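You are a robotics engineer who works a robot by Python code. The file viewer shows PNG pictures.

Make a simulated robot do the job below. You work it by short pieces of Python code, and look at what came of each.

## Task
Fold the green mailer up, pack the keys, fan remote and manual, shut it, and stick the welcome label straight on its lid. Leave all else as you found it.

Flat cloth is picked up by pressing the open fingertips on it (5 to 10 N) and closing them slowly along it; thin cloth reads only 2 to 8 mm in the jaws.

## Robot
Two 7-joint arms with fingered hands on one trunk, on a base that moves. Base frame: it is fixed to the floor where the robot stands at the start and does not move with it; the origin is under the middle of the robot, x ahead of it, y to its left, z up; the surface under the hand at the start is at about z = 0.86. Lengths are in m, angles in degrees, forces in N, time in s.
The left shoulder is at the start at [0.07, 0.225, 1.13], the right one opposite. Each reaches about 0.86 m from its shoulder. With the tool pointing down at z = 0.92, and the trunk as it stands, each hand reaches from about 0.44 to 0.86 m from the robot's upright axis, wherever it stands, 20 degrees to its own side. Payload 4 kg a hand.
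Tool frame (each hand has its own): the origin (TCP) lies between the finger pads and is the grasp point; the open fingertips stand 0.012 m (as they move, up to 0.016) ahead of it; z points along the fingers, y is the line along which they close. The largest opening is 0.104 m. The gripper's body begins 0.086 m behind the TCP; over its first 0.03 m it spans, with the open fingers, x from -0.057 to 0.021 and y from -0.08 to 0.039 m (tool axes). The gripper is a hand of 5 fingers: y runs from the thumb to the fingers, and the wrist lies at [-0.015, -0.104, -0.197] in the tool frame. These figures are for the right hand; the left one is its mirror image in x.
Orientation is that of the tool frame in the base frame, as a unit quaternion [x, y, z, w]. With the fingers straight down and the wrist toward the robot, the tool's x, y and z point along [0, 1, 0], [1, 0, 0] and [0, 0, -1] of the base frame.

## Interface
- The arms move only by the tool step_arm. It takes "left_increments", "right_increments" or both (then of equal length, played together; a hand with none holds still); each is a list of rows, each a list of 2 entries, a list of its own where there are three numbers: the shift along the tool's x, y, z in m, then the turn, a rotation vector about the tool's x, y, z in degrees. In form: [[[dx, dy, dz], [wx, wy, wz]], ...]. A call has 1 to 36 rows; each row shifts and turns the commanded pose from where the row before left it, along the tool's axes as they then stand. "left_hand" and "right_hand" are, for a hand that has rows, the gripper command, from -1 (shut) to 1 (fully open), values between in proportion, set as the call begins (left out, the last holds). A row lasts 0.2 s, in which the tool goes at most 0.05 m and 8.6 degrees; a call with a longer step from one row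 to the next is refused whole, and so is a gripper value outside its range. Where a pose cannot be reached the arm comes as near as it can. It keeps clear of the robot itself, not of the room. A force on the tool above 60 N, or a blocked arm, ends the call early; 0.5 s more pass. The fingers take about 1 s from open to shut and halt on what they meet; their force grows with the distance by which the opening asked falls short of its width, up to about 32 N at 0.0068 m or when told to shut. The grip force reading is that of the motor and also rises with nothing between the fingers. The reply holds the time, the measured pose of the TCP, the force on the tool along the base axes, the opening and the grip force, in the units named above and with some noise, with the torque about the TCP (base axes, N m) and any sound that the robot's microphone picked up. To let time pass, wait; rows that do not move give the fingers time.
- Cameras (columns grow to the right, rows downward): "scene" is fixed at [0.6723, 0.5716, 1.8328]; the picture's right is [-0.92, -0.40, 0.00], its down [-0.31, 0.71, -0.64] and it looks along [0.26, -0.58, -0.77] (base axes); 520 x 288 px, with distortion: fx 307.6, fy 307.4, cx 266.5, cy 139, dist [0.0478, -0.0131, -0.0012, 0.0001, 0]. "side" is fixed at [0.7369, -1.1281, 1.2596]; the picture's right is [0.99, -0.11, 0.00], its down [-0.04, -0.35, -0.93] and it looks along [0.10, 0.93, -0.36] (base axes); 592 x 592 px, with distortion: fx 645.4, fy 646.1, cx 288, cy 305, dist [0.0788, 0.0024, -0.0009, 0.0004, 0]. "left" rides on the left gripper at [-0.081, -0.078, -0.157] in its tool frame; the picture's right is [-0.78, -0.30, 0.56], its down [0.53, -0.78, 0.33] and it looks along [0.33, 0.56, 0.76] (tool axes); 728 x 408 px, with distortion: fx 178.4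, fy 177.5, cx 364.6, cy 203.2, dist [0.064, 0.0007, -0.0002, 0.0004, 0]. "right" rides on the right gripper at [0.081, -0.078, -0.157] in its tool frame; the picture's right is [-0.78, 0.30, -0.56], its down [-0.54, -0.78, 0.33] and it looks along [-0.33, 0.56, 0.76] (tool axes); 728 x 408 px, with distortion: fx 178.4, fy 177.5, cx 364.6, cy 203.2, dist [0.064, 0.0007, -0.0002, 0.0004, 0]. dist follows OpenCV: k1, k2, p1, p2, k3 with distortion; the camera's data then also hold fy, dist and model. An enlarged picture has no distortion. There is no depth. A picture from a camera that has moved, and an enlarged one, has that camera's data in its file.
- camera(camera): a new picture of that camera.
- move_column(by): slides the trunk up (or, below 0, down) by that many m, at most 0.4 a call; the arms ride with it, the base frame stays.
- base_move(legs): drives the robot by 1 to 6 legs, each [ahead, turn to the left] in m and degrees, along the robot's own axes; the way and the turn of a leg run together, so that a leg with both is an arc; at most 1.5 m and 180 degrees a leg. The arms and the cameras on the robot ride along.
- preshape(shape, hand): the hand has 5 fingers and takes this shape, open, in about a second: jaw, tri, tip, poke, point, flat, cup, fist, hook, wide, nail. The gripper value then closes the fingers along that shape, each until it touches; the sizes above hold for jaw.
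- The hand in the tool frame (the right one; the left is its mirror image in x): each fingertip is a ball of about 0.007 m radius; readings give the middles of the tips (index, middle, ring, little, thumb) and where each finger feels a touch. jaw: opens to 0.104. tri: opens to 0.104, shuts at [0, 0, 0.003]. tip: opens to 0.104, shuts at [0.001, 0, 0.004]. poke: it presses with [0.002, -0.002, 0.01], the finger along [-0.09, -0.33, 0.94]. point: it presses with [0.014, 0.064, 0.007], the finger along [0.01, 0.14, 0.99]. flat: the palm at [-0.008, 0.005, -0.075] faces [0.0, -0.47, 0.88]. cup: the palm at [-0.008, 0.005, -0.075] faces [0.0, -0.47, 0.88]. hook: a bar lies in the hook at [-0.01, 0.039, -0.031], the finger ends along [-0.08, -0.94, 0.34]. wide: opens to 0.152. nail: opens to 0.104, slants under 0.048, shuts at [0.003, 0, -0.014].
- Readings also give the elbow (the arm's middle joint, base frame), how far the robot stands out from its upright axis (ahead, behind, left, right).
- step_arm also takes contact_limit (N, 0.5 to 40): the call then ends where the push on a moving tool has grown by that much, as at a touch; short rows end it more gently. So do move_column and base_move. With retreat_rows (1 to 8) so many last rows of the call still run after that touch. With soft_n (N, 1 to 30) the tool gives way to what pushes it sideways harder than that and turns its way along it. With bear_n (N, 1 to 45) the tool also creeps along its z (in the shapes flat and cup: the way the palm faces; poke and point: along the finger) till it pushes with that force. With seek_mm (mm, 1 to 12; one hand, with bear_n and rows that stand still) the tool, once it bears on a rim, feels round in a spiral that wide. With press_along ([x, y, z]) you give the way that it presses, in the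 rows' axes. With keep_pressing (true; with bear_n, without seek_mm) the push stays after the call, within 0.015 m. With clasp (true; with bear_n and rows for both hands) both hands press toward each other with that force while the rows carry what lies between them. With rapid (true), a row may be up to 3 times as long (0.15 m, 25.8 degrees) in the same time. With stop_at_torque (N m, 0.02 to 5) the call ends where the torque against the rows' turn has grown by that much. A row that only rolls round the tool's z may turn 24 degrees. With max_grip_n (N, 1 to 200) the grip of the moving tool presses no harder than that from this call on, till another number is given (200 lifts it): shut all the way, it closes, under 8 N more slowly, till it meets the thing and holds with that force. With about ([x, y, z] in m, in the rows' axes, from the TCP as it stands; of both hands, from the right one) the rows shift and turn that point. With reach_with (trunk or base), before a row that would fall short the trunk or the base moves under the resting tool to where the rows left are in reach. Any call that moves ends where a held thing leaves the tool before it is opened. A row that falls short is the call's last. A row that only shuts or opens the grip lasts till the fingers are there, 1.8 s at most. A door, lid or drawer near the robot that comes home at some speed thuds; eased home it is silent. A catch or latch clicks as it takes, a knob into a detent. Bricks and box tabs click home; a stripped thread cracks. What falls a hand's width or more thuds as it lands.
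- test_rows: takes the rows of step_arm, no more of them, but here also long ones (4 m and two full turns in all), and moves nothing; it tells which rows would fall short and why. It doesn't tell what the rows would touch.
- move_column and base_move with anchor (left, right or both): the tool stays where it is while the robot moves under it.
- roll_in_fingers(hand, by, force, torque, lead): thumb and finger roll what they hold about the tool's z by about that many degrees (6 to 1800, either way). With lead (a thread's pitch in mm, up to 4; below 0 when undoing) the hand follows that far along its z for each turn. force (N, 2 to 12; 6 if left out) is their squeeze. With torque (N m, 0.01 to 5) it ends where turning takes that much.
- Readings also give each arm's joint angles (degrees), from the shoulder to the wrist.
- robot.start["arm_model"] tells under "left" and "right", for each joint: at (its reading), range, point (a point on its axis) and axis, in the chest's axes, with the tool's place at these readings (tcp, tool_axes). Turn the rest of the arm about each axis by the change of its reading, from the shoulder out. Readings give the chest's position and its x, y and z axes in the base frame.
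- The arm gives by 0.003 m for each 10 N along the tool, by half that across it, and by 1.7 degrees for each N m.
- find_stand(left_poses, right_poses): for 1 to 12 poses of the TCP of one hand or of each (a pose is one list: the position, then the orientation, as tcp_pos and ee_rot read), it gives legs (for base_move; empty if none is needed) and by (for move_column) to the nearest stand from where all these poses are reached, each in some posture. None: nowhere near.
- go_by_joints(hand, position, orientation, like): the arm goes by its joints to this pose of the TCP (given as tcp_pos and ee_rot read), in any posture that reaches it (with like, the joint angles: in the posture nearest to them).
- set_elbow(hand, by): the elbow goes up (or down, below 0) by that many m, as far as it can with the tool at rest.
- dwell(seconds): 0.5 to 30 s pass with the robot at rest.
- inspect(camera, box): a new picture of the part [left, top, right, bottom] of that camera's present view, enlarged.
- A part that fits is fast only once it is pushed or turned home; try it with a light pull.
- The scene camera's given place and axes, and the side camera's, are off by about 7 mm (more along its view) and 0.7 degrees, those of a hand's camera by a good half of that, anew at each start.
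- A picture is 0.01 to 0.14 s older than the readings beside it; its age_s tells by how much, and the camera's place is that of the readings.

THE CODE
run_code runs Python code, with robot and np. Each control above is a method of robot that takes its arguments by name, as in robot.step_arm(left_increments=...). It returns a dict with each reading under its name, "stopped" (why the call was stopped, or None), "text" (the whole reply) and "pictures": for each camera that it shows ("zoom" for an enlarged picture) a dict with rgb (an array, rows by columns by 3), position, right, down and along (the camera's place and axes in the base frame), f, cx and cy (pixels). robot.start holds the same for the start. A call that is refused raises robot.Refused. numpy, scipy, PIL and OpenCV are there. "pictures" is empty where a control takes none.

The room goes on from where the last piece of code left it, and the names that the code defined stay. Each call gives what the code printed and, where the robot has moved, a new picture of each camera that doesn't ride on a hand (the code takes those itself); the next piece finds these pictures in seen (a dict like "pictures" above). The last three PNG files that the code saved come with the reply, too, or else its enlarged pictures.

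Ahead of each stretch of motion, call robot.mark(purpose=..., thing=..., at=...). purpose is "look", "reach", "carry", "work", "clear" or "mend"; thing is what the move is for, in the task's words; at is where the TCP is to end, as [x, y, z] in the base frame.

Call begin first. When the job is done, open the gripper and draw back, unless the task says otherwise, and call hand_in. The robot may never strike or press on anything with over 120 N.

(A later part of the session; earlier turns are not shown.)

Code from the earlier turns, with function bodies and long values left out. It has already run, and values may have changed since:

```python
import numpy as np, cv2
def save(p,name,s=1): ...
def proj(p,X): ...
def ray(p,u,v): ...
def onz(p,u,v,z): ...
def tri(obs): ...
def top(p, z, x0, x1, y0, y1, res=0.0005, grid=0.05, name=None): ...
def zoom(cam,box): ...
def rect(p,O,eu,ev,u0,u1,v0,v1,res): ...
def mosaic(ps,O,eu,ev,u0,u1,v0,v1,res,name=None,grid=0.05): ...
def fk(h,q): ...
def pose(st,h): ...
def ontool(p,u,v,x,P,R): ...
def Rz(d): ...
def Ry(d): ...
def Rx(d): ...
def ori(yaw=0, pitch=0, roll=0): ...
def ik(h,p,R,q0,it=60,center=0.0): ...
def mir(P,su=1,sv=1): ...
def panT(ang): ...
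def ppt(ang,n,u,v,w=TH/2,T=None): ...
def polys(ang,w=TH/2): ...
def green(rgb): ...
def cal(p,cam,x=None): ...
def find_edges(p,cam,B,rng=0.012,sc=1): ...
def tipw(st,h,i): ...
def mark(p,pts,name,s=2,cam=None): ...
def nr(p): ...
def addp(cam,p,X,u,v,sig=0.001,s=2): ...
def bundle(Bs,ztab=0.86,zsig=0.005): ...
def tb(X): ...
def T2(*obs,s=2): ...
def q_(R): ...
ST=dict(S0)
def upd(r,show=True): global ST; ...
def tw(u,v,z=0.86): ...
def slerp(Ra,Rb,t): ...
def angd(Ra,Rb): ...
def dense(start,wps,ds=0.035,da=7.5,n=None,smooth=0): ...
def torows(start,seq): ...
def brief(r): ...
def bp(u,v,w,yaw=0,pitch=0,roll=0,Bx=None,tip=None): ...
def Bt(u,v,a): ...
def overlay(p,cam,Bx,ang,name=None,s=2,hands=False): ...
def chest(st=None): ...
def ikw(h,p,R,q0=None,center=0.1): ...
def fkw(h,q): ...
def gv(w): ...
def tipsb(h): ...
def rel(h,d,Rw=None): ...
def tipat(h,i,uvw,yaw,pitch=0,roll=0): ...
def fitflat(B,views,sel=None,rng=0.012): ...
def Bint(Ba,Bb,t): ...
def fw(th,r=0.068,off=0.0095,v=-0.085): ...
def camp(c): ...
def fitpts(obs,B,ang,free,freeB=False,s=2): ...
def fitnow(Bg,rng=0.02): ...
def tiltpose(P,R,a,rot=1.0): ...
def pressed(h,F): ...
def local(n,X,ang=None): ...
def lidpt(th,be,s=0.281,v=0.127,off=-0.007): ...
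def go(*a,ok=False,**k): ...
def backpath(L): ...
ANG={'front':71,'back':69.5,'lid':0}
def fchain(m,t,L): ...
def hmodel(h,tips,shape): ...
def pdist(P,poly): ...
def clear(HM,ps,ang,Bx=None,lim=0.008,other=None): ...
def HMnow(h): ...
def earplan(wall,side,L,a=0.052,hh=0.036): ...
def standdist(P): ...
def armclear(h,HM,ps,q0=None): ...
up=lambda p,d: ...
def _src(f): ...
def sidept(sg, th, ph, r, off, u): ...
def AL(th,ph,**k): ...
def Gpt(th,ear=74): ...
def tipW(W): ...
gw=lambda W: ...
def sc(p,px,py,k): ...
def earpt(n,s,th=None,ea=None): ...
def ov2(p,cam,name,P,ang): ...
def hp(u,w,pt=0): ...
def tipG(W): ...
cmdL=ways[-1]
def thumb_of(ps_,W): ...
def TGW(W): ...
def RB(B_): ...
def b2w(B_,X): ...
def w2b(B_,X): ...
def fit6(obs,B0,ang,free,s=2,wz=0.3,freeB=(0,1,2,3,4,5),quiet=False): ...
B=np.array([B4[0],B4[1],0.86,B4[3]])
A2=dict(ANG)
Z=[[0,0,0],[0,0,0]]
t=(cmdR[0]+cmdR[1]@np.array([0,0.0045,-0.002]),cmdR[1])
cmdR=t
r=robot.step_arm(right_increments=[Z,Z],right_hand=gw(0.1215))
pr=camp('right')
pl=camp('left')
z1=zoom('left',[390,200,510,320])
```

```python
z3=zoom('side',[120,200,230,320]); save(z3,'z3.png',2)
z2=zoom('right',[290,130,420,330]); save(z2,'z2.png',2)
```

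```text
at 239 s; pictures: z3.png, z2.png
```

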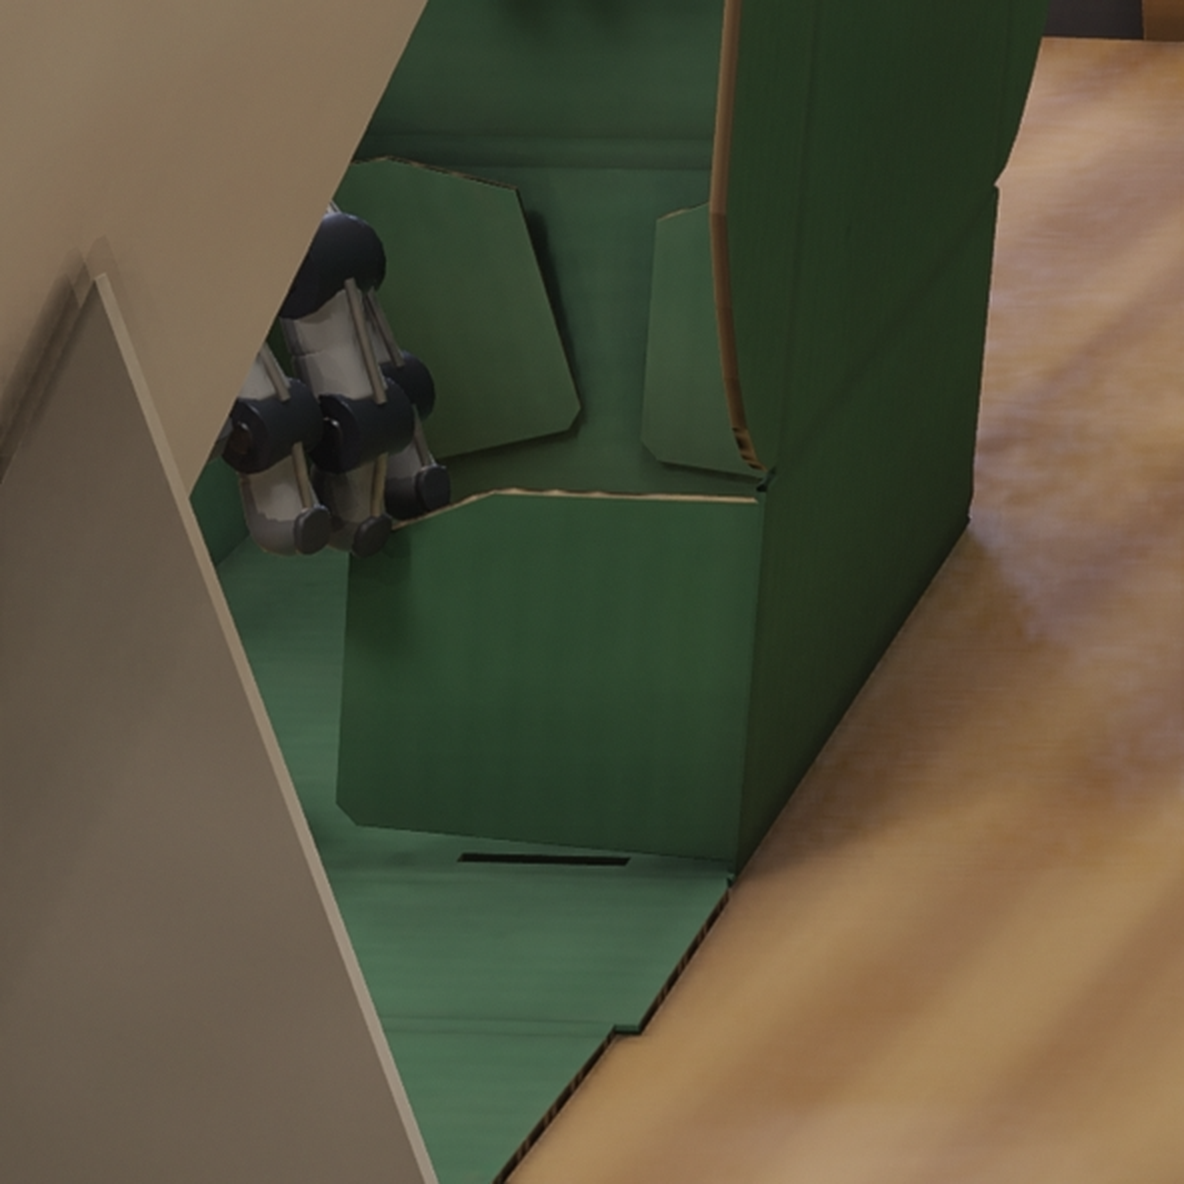

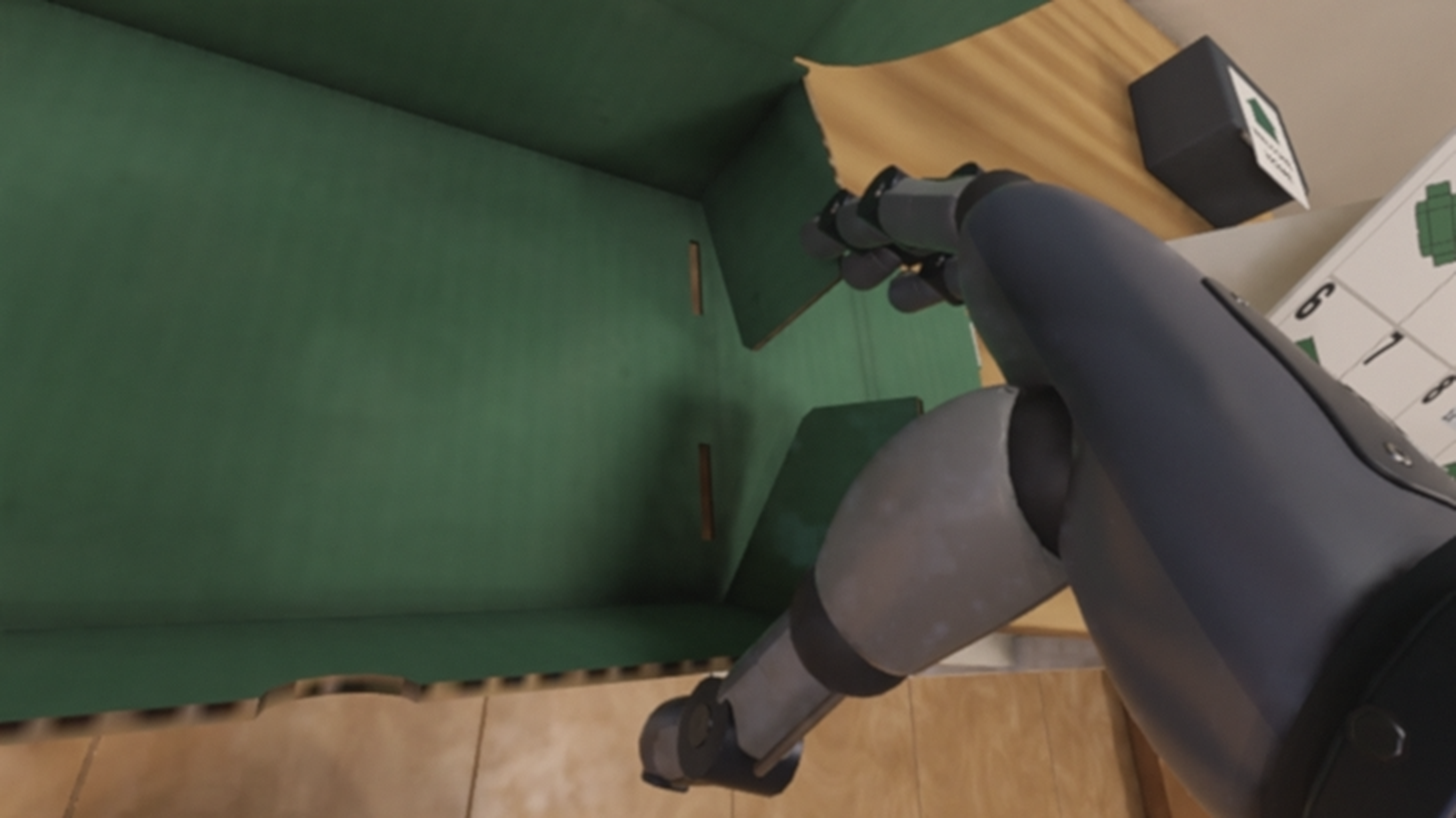

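```python
ob=[('right',pr,(209,278),'floor',0.041,0.1128,0.003),('right',pr,(242,215),'floor',0.0753,0.115,0.003),('right',pr,(56,479),'floor',-0.041,0.1128,0.003),
('right',z2,(421,693),'front',-0.152,-0.011,0.0015),('right',z2,(258,709),'front',-0.152,0.011,0.0015),('right',z2,(706,492),'floor',-0.041,-0.1128,0.003),('right',z2,(695,277),'floor',0.041,-0.1128,0.003),
('right',z2,(757,347),'beR',0.0835,-0.1888,0.0015),('right',z2,(808,70),'back',0.152,-0.1165,0.0015),('right',z2,(920,400),'feR',-0.1335,-0.1888,0.0015),
('right',pr,(961,175),'duR',0.2725,-0.1743,0.0015),
('left',z1,(772,302),'front',-0.152,0.1165,0.0015),('left',z1,(819,492),'outL',-0.078,0.119,0.0),('left',z1,(456,220),'inL',-0.0712,0.275,0.0015),('left',z1,(20,778),'outL',0.078,0.1955,0.0),('left',z1,(733,425),'outL',-0.078,0.1955,0.0015),
('side',z3,(628,1029),'outR',0.078,-0.1955,0.0015),('side',z3,(731,881),'floor',0.0768,-0.119,0.0015),('side',z3,(970,518),'outL',0.078,0.119,0.0),('side',z3,(762,487),'back',0.152,-0.1165,0.0015),
('side',z3,(543,859),'floor',0.041,-0.1128,0.003),('side',z3,(497,491),'beR',0.1465,-0.1635,0.0015),('side',z3,(338,805),'beR',0.0835,-0.1888,0.0015),
('side',z3,(516,189),'feL',-0.1335,0.1888,0.0015),('side',z3,(581,410),'feL',-0.0835,0.1888,0.0015),('side',z3,(658,219),'beL',0.1335,0.1888,0.0015)]
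A2.update(front=75,back=80,outL=85,spL=10)
a4,B4=fit6(ob,B,A2,['front','back','outL','spL','beR','feR'])
overlay(pl,'left',B4,a4,'ol.png'); overlay(pr,'right',B4,a4,'or.png')
print(tb(B4[:3]))
```

```text
{'front': 77.2, 'back': 82.4, 'outL': 80.5, 'spL': 11.4, 'beR': 80.2, 'feR': 63.5} [  0.626    0.136    0.8602 -10.598   -0.0324  -0.0029] res mm [1.2 1.7 1.1 0.6 0.6 0.2 0.5 2.  1.7 0.9 1.7 0.4 1.8 0.3 1.4 0.5 2.3 0.8 1.2 0.5 1.3 0.6 0.4 1.  0.9 0.3 0.1]
[0.5643 0.3033 0.8602]
at 239 s; pictures: ol.png, or.png
```

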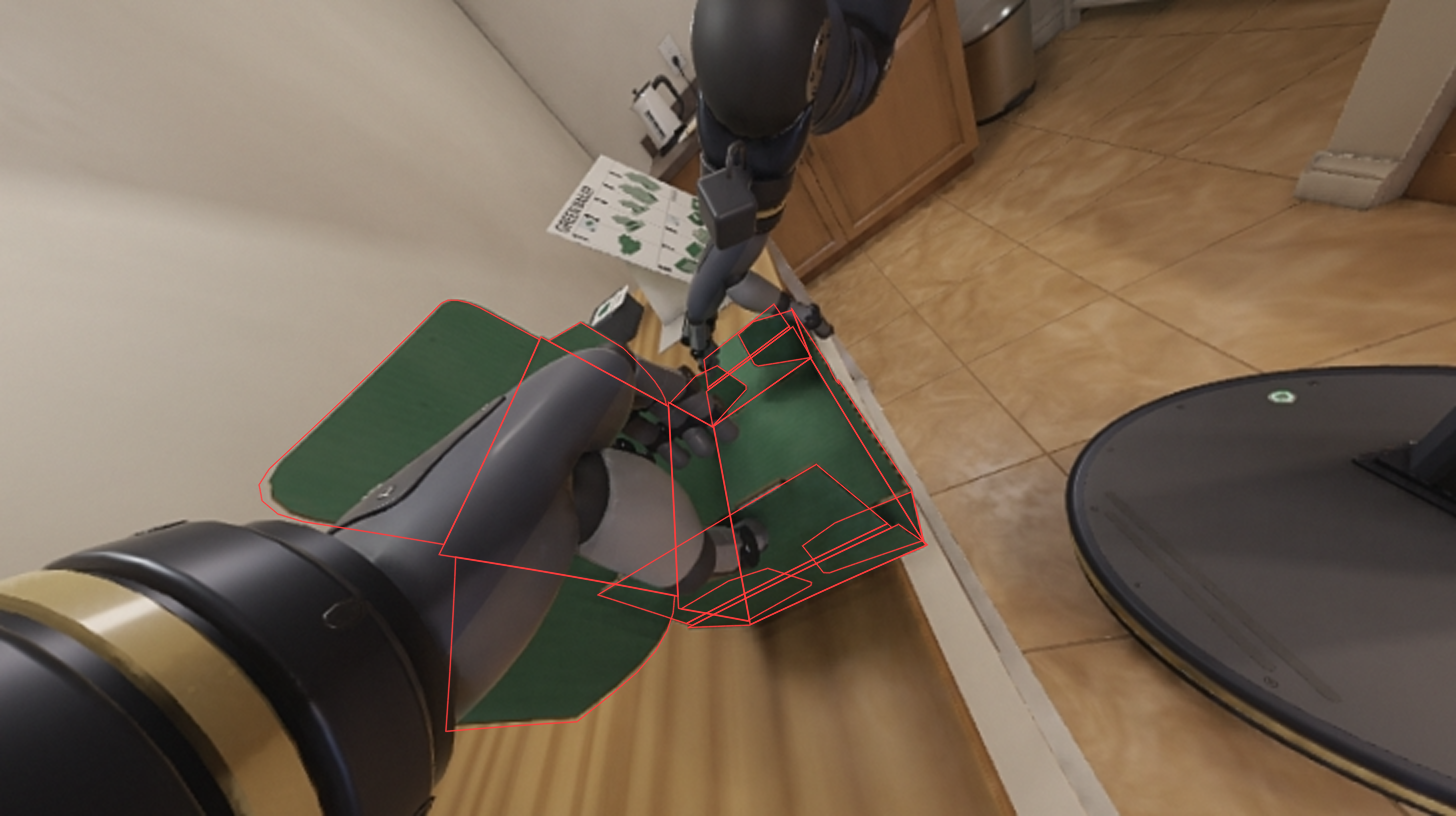

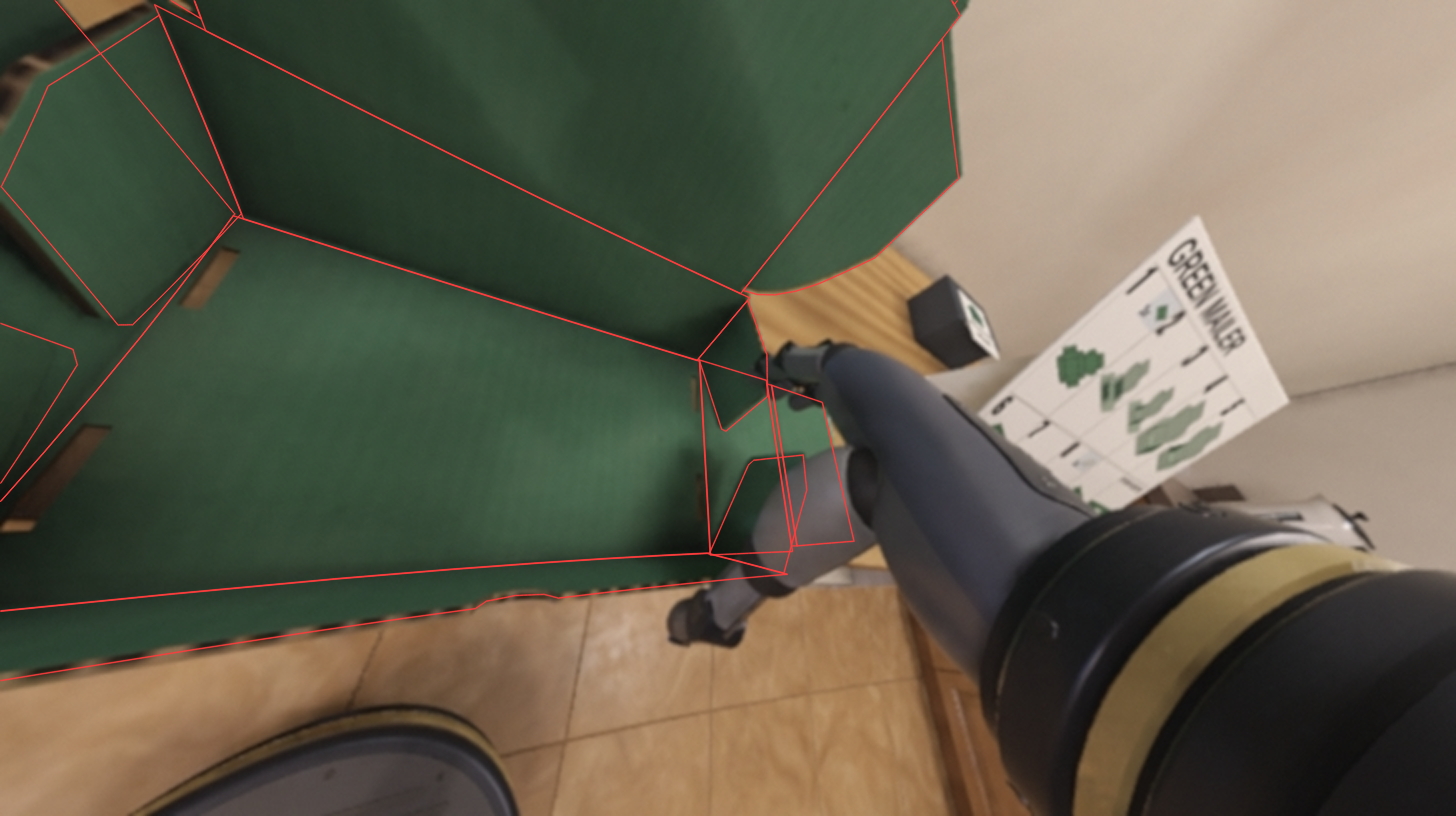

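```python
B=np.array([B4[0],B4[1],0.86,B4[3]]); ANG.update(front=77,back=79,outL=80.5,spL=11,beR=77,feR=63.5)
print(tipsb('right'))
WH=0.132
TG=np.array([-0.0024,0.0727,-0.0058])
Eb=earpt('beR',0.038); print(Eb)
cur=pose(ST,'right')
l1=(cur[0]+np.array([0,0,0.022]),cur[1])
hv=bp(Eb[0]+0.0005,Eb[1],Eb[2]+0.005+0.011,-16,-2,tip=TG)
robot.mark(purpose='mend',thing='back right ear of the green mailer',at=[float(x) for x in hv[0]])
# left thumb eases off by 12 mm so the free box is not pushed along
tl=(cmdL[0]+RB(B)@np.array([0,0.012,-0.001]),cmdL[1])
r=go(right=[l1,hv],left=[tl],ds=0.01,da=4,right_hand=gw(WH),start={'right':cmdR,'left':cmdL},ok=True); cmdR=hv; cmdL=tl
print(ST['right_fingertips']); print(tipsb('right'))
pr=camp('right'); overlay(pr,'right',B,ANG,'or.png')
zb=zoom('right',[355,150,425,220])
T=tipsb('right'); g=(T[0]+T[1])/2
P=[b2w(B,t) for t in T]+[b2w(B,np.array([g[0],g[1],Eb[2]]))]
ov2(zb,'right','zb.png',P,ANG)
z3=zoom('side',[120,200,230,320]); overlay(z3,'side',B,ANG,'z3.png')
```

```text
[[ 0.0207 -0.1141  0.0752]
 [ 0.0139 -0.131   0.0741]
 [ 0.0063 -0.146   0.0778]
 [-0.0048 -0.1569  0.096 ]
 [-0.106  -0.0656  0.0656]]
[ 0.0539 -0.125   0.0775]
t=240.7 stopped=None
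   left_touch: [-, -, -, -, [0.0016, -0.0219, 0.0029]]
   left joints allow a turn about the tool's z of: [160.0, -170.0]
   right joints allow a turn about the tool's z of: [20.0, -240.0]
   left jaw box [-0.0249  0.1219  0.1553] F [-0.6 -0.1 -0.6] w 0.0417 g 0.0 q [ 64  52 -71 111 106 -51 -42]
   right wide box [-0.0148 -0.1028  0.0894] F [-0.4 -0.2 -1. ] w 0.1327 g 0.0 q [  35   34  -48  124   20 -103   65]
[[0.0062, 0.0718, -0.0058], [-0.0115, 0.0728, -0.0049], [-0.0276, 0.0733, -0.0089], [-0.0429, 0.0698, -0.0292], [-0.0008, -0.0729, -0.0069]]
[[ 0.0562 -0.1162  0.0918]
 [ 0.0524 -0.1335  0.0908]
 [ 0.0487 -0.1492  0.0948]
 [ 0.0421 -0.1632  0.1153]
 [-0.0848 -0.084   0.0998]]
at 241 s; pictures: scene, side, or.png, zb.png, z3.png
```

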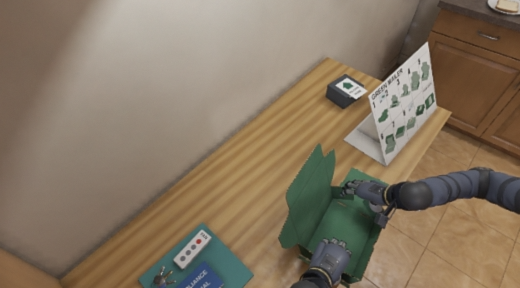

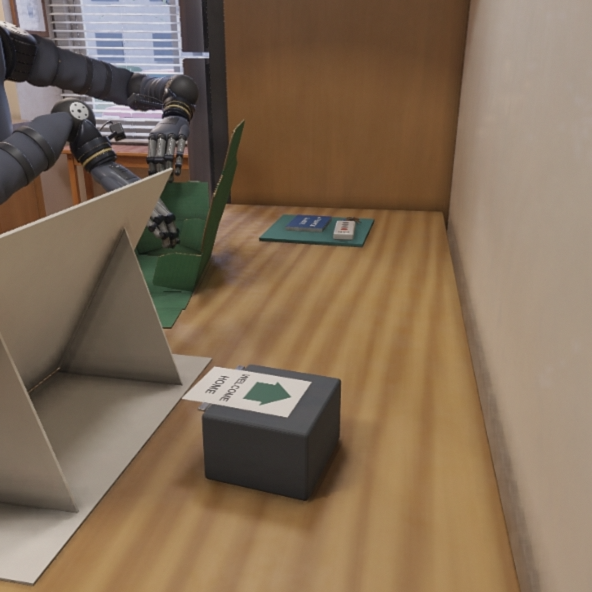

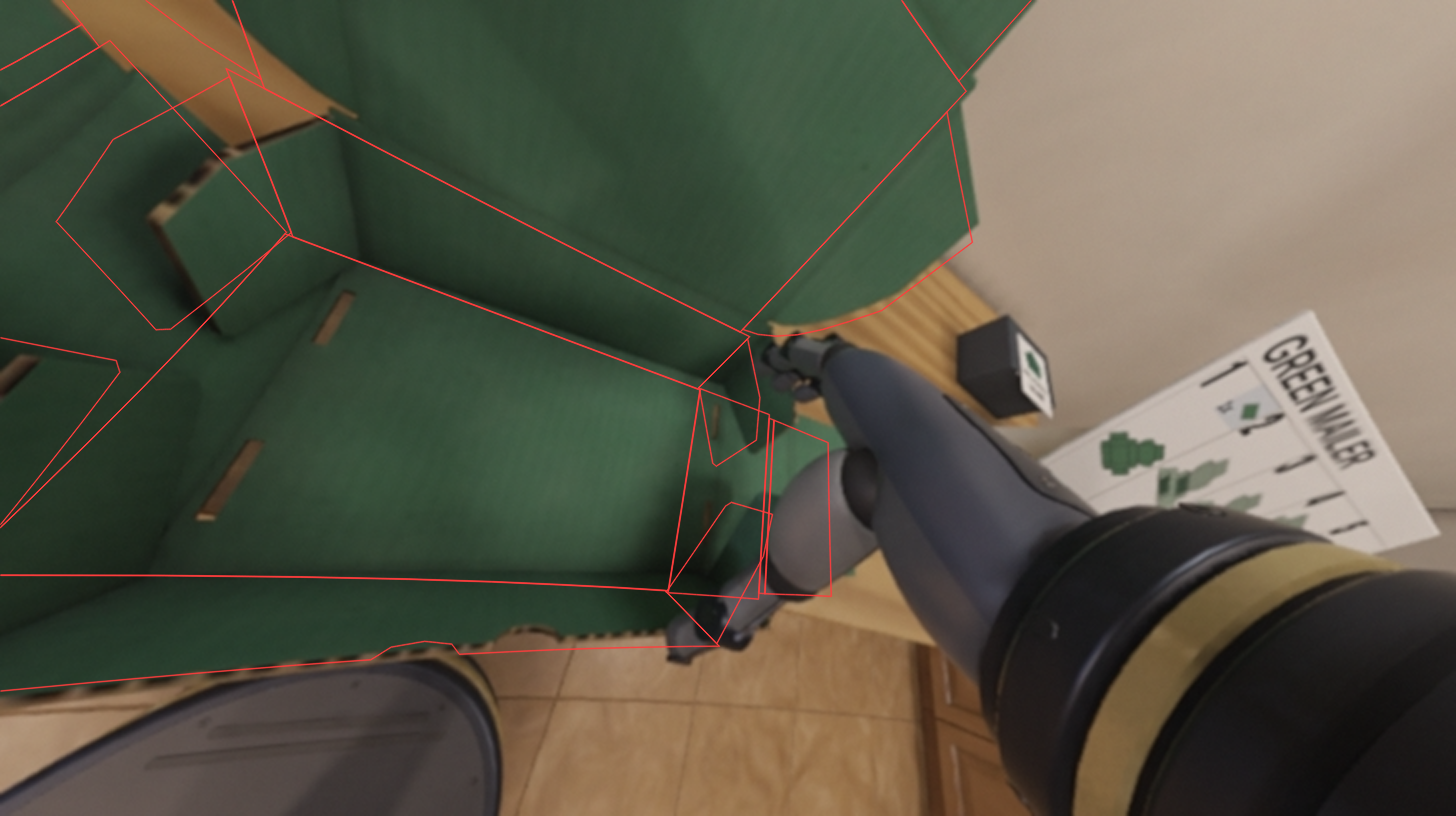

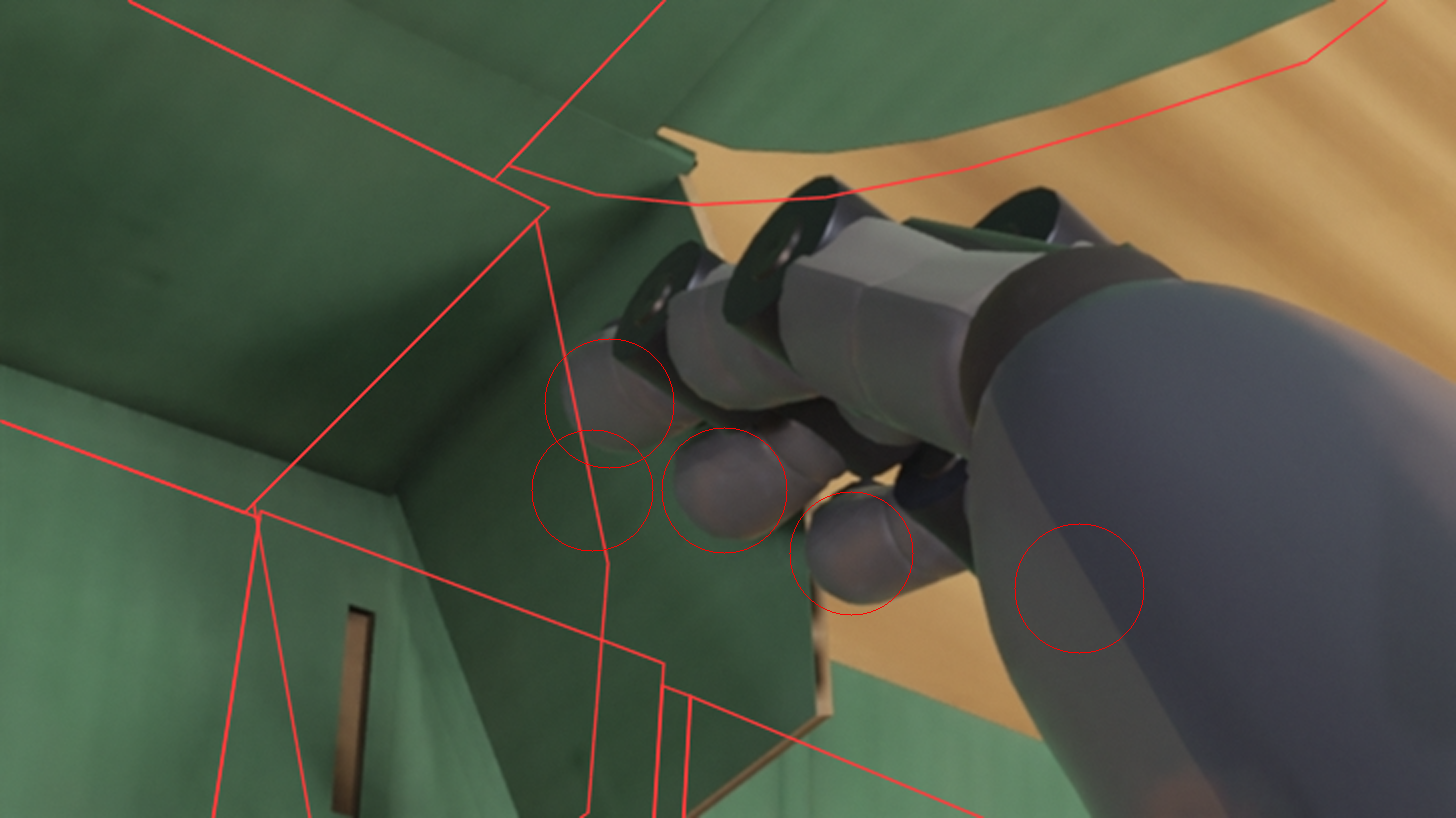

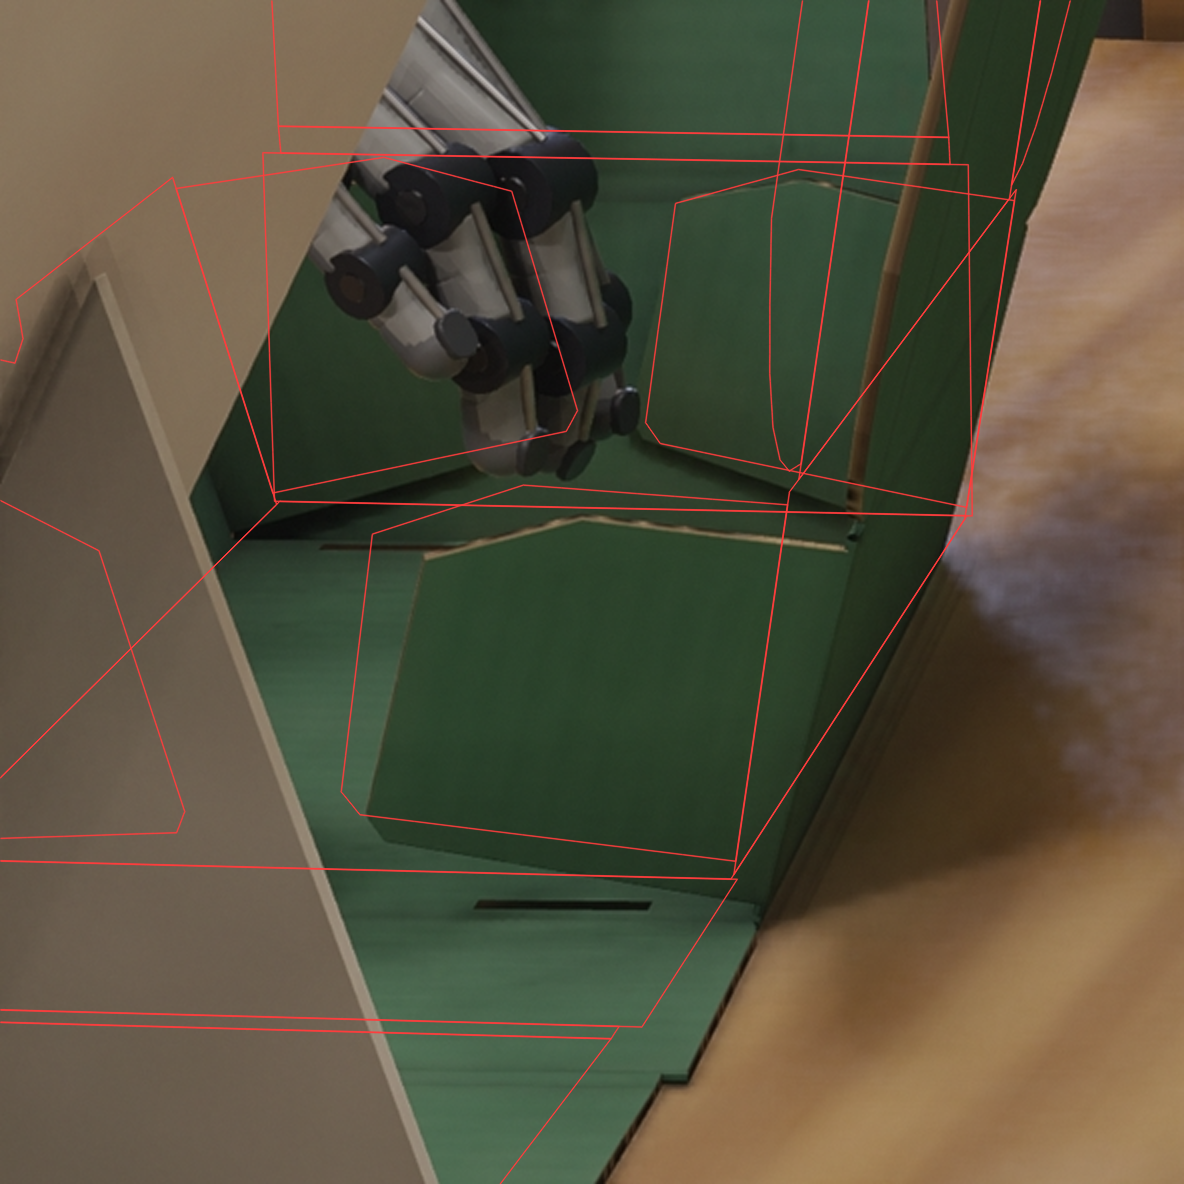

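```python
pl=camp('left')
ob=[('right',pr,(335,317),'floor',0.041,0.1128,0.003),('right',pr,(360,263),'floor',0.0753,0.115,0.003),('right',pr,(230,480),'floor',-0.041,0.1128,0.003),
('right',pr,(559,638),'front',-0.152,-0.011,0.0015),('right',pr,(497,641),'front',-0.152,0.011,0.0015),('right',zb,(690,162),'back',0.152,-0.1165,0.0015),('right',zb,(824,714),'beR',0.1335,-0.1888,0.0015),
('right',pr,(978,222),'duR',0.2725,-0.1743,0.0015),('right',pr,(153,217),'beL',0.1335,0.1888,0.0015),('right',pr,(131,70),'outL',0.078,0.1955,0.003),
('side',z3,(675,1079),'outR',0.078,-0.1955,0.0015),('side',z3,(757,922),'floor',0.0768,-0.119,0.0015),('side',z3,(853,537),'back',0.152,-0.1165,0.0015),
('side',z3,(563,906),'floor',0.041,-0.1128,0.003),('side',z3,(583,518),'beR',0.1465,-0.1635,0.0015),('side',z3,(426,556),'beR',0.1335,-0.1888,0.0015),('side',z3,(236,538),'floor',-0.0753,0.117,0.003),
('side',z3,(678,204),'beL',0.1335,0.1888,0.0015)]
A2=dict(ANG); A2.update(outL=68,beL=80,feL=80)
a4,B4=fit6(ob,B,A2,['front','back','outL','beR','beL'],freeB=(0,1,3))
overlay(pl,'left',B4,a4,'ol.png'); overlay(pr,'right',B4,a4,'or.png')
print(tb(B4[:3]))
```

```text
{'front': 76.0, 'back': 73.3, 'outL': 62.4, 'beR': 72.9, 'beL': 81.0} [ 0.6253  0.1088  0.86   -7.992   0.      0.    ] res mm [0.6 0.8 0.6 0.4 1.  1.7 0.9 2.6 2.  0.9 1.8 0.5 0.5 0.9 1.  0.5 0.7 2.9 0. ]
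[0.5711 0.2769 0.86  ]
at 241 s; pictures: ol.png, or.png
```

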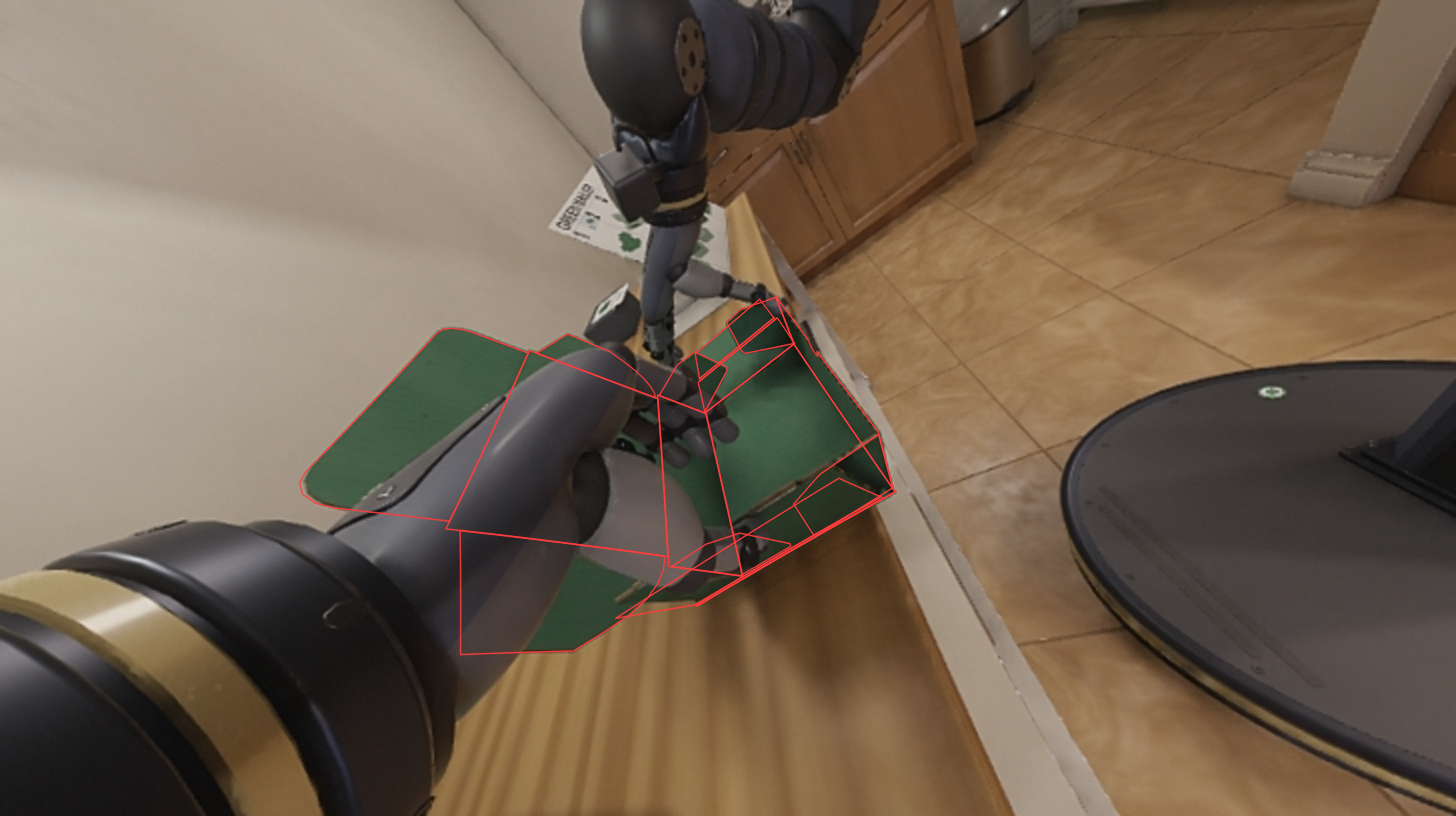

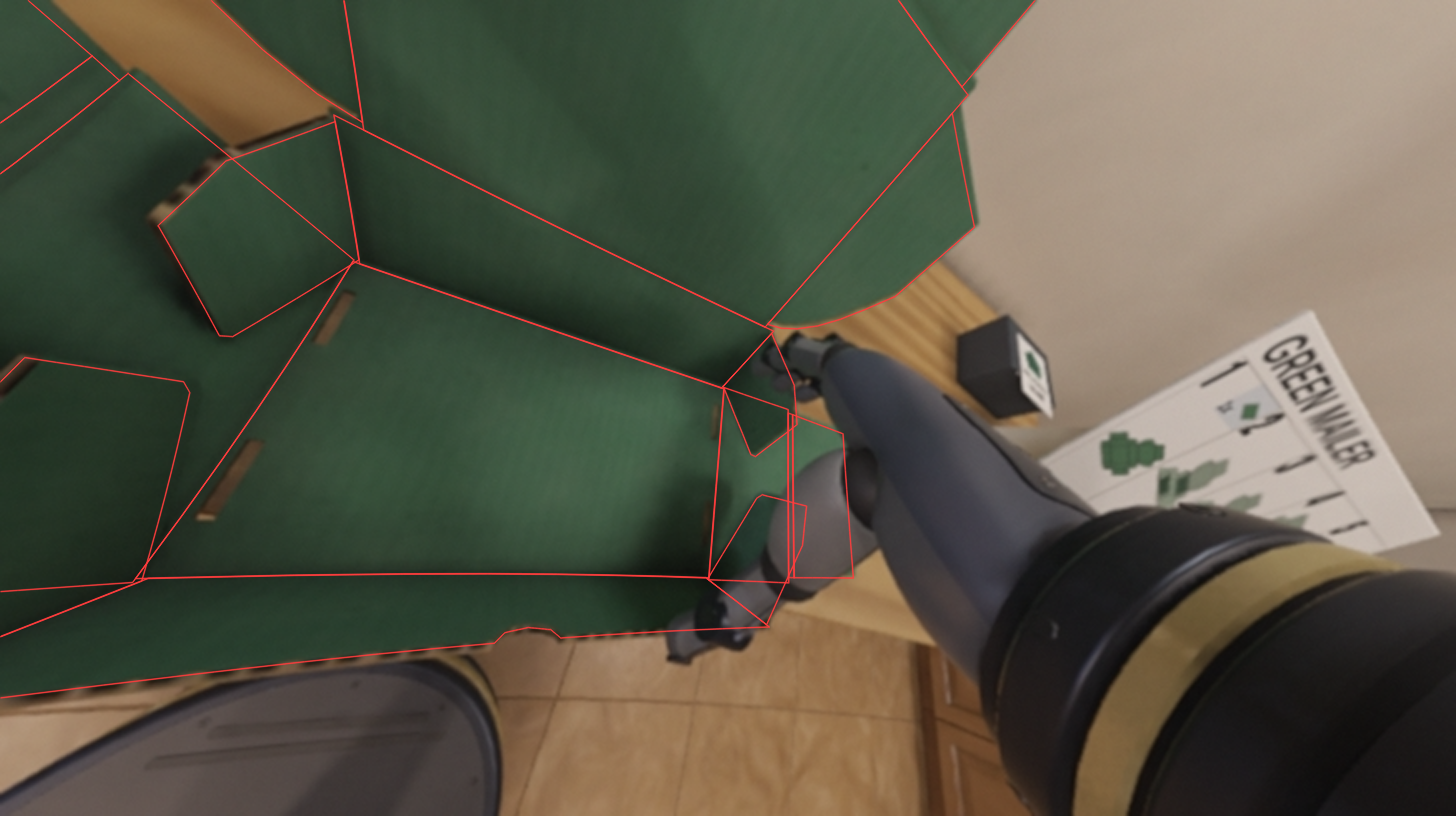

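```python
B=np.array([B4[0],B4[1],0.86,B4[3]]); ANG.update(front=76,back=73.3,outL=62,spL=15,beR=73,beL=81,feL=80)
TG=np.array([-0.0026,0.0723,-0.0053])
Eb=earpt('beR',0.038); print(Eb)
hv=bp(Eb[0]+0.0005,Eb[1]+0.0008,Eb[2]+0.005+0.008,-17,-2.5,tip=TG)
r=go(right=[hv],ds=0.012,da=4,start={'right':cmdR}); cmdR=hv
zb=zoom('right',[355,150,425,220])
T=tipsb('right'); g=(T[0]+T[1])/2; print(T)
P=[b2w(B,t) for t in T]+[b2w(B,np.array([g[0],g[1],Eb[2]]))]
ov2(zb,'right','zb.png',P,ANG)
```

```text
[ 0.0622 -0.1276  0.0793]
t=242.3 stopped=None
   left_touch: [-, -, -, -, [0.0007, -0.0221, 0.003]]
   right joints allow a turn about the tool's z of: [100.0, -230.0]
   left jaw box [-0.0224  0.1498  0.1552] F [-0.5 -0.9 -0.2] w 0.0417 g 0.1 q [ 64  52 -71 111 106 -51 -42]
   right wide box [-0.0076 -0.1023  0.0885] F [-0.5  0.3 -0.6] w 0.1327 g 0.1 q [ 36  37 -45 121  23 -98  60]
[[ 0.0631 -0.1173  0.0908]
 [ 0.0589 -0.1345  0.0898]
 [ 0.0549 -0.1501  0.0937]
 [ 0.0481 -0.164   0.1142]
 [-0.0772 -0.0821  0.099 ]]
at 242 s; pictures: scene, side, zb.png
```

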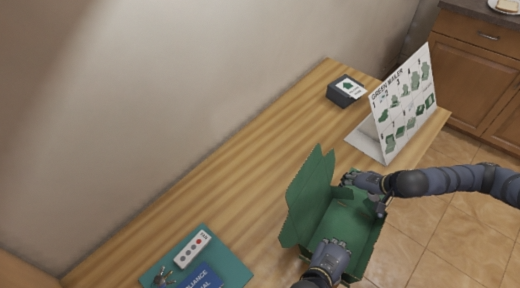

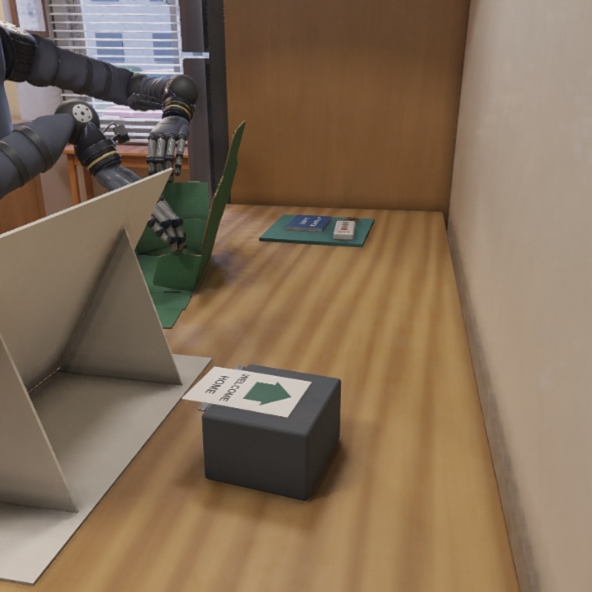

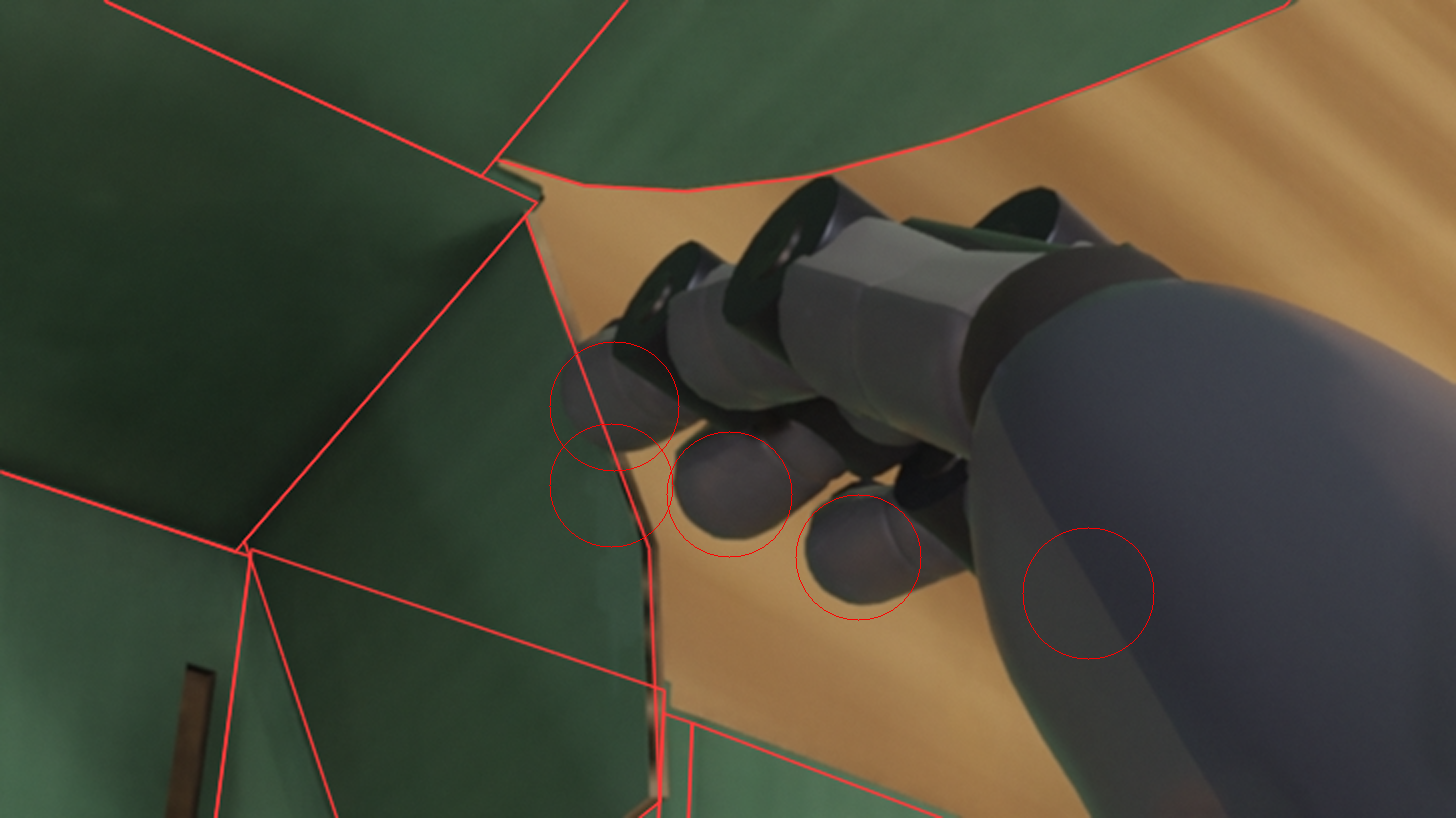

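```python
ways=[]
for th,dz,ea,yw in [(73.3,0,73,-17),(79,-0.0015,71,-16),(85,-0.003,68,-14.5),(90,-0.005,66,-13),(90.5,-0.0075,66,-13)]:
    G=earpt('beR',0.0395,th,ea); ways.append(bp(G[0]+0.0008,G[1]+0.0002,G[2]+0.005+dz,yw,-2.5,tip=TG))
GH=np.array([G[0]+0.0008,G[1]+0.0002,G[2]-0.0025]); print(GH)
robot.mark(purpose='work',thing='front and back walls of the green mailer',at=[float(x) for x in ways[-1][0]])
r=go(right=ways,ds=0.005,da=2,start={'right':cmdR},ok=True); cmdR=ways[-1]
print(tipsb('right')[[0,1,4]])
if not r['stopped'] and ST['right_touch'][0] is not None and tipsb('right')[4][0]<-0.1015:
    ways=[bp(*GH,-13,1.5,tip=TG),bp(*GH,-16,4,tip=TG),bp(*GH,-23,6,tip=TG)]
    r=go(right=ways,ds=0.004,da=1.5,still=2,start={'right':cmdR},ok=True); cmdR=ways[-1]
    print(ST['right_moment'],tipsb('right')[[0,1,4]])
A2=dict(ANG); A2.update(front=86,back=91,beR=66,beL=87,feL=87)
pr=camp('right'); overlay(pr,'right',B,A2,'or.png')
pl=camp('left'); overlay(pl,'left',B,A2,'ol.png')
```

```text
[ 0.0409 -0.1324  0.0689]
t=244.6 stopped=None
   right_touch: [[0.0021, 0.0796, -0.0024], [-0.008, 0.0716, -0.0006], -, -, -]
   right joints allow a turn about the tool's z of: [30.0, -230.0]
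   left jaw box [-0.0245  0.1493  0.1556] F [0.1 0.  0.2] w 0.0417 g 0.0 q [ 64  52 -71 111 106 -51 -42]
   right wide box [-0.0305 -0.1122  0.0718] F [-3.1 -0.6 10.8] w 0.1316 g 0.0 q [ 30  43 -45 125  23 -91  60]
[[ 0.0416 -0.1225  0.0766]
 [ 0.0379 -0.1398  0.0749]
 [-0.103  -0.0957  0.0808]]
t=247.9 stopped=None
   left_mean force: [0.15, 0.12, -0.07]
   right_mean force: [-3.4, -0.19, 10.15]
   right_touch: [[0.0042, 0.0784, -0.0013], [-0.0089, 0.071, -0.001], -, -, [0.0003, -0.0582, -0.0236]]
   right joints allow a turn about the tool's z of: [30.0, -260.0]
   left jaw box [-0.0243  0.1494  0.1557] F [ 0.5  0.3 -0.2] w 0.0429 g 0.1 q [ 64  52 -71 111 106 -51 -42]
   right wide box [-0.0263 -0.1003  0.0615] F [-4.  -1.3  8.9] w 0.1317 g 0.1 q [ 27  38 -50 126   4 -95  69]
[-0.31, -0.63, 0.03] [[ 0.0415 -0.1213  0.076 ]
 [ 0.0354 -0.1385  0.0752]
 [-0.0948 -0.0706  0.0593]]
at 248 s; pictures: scene, side, or.png, ol.png
```

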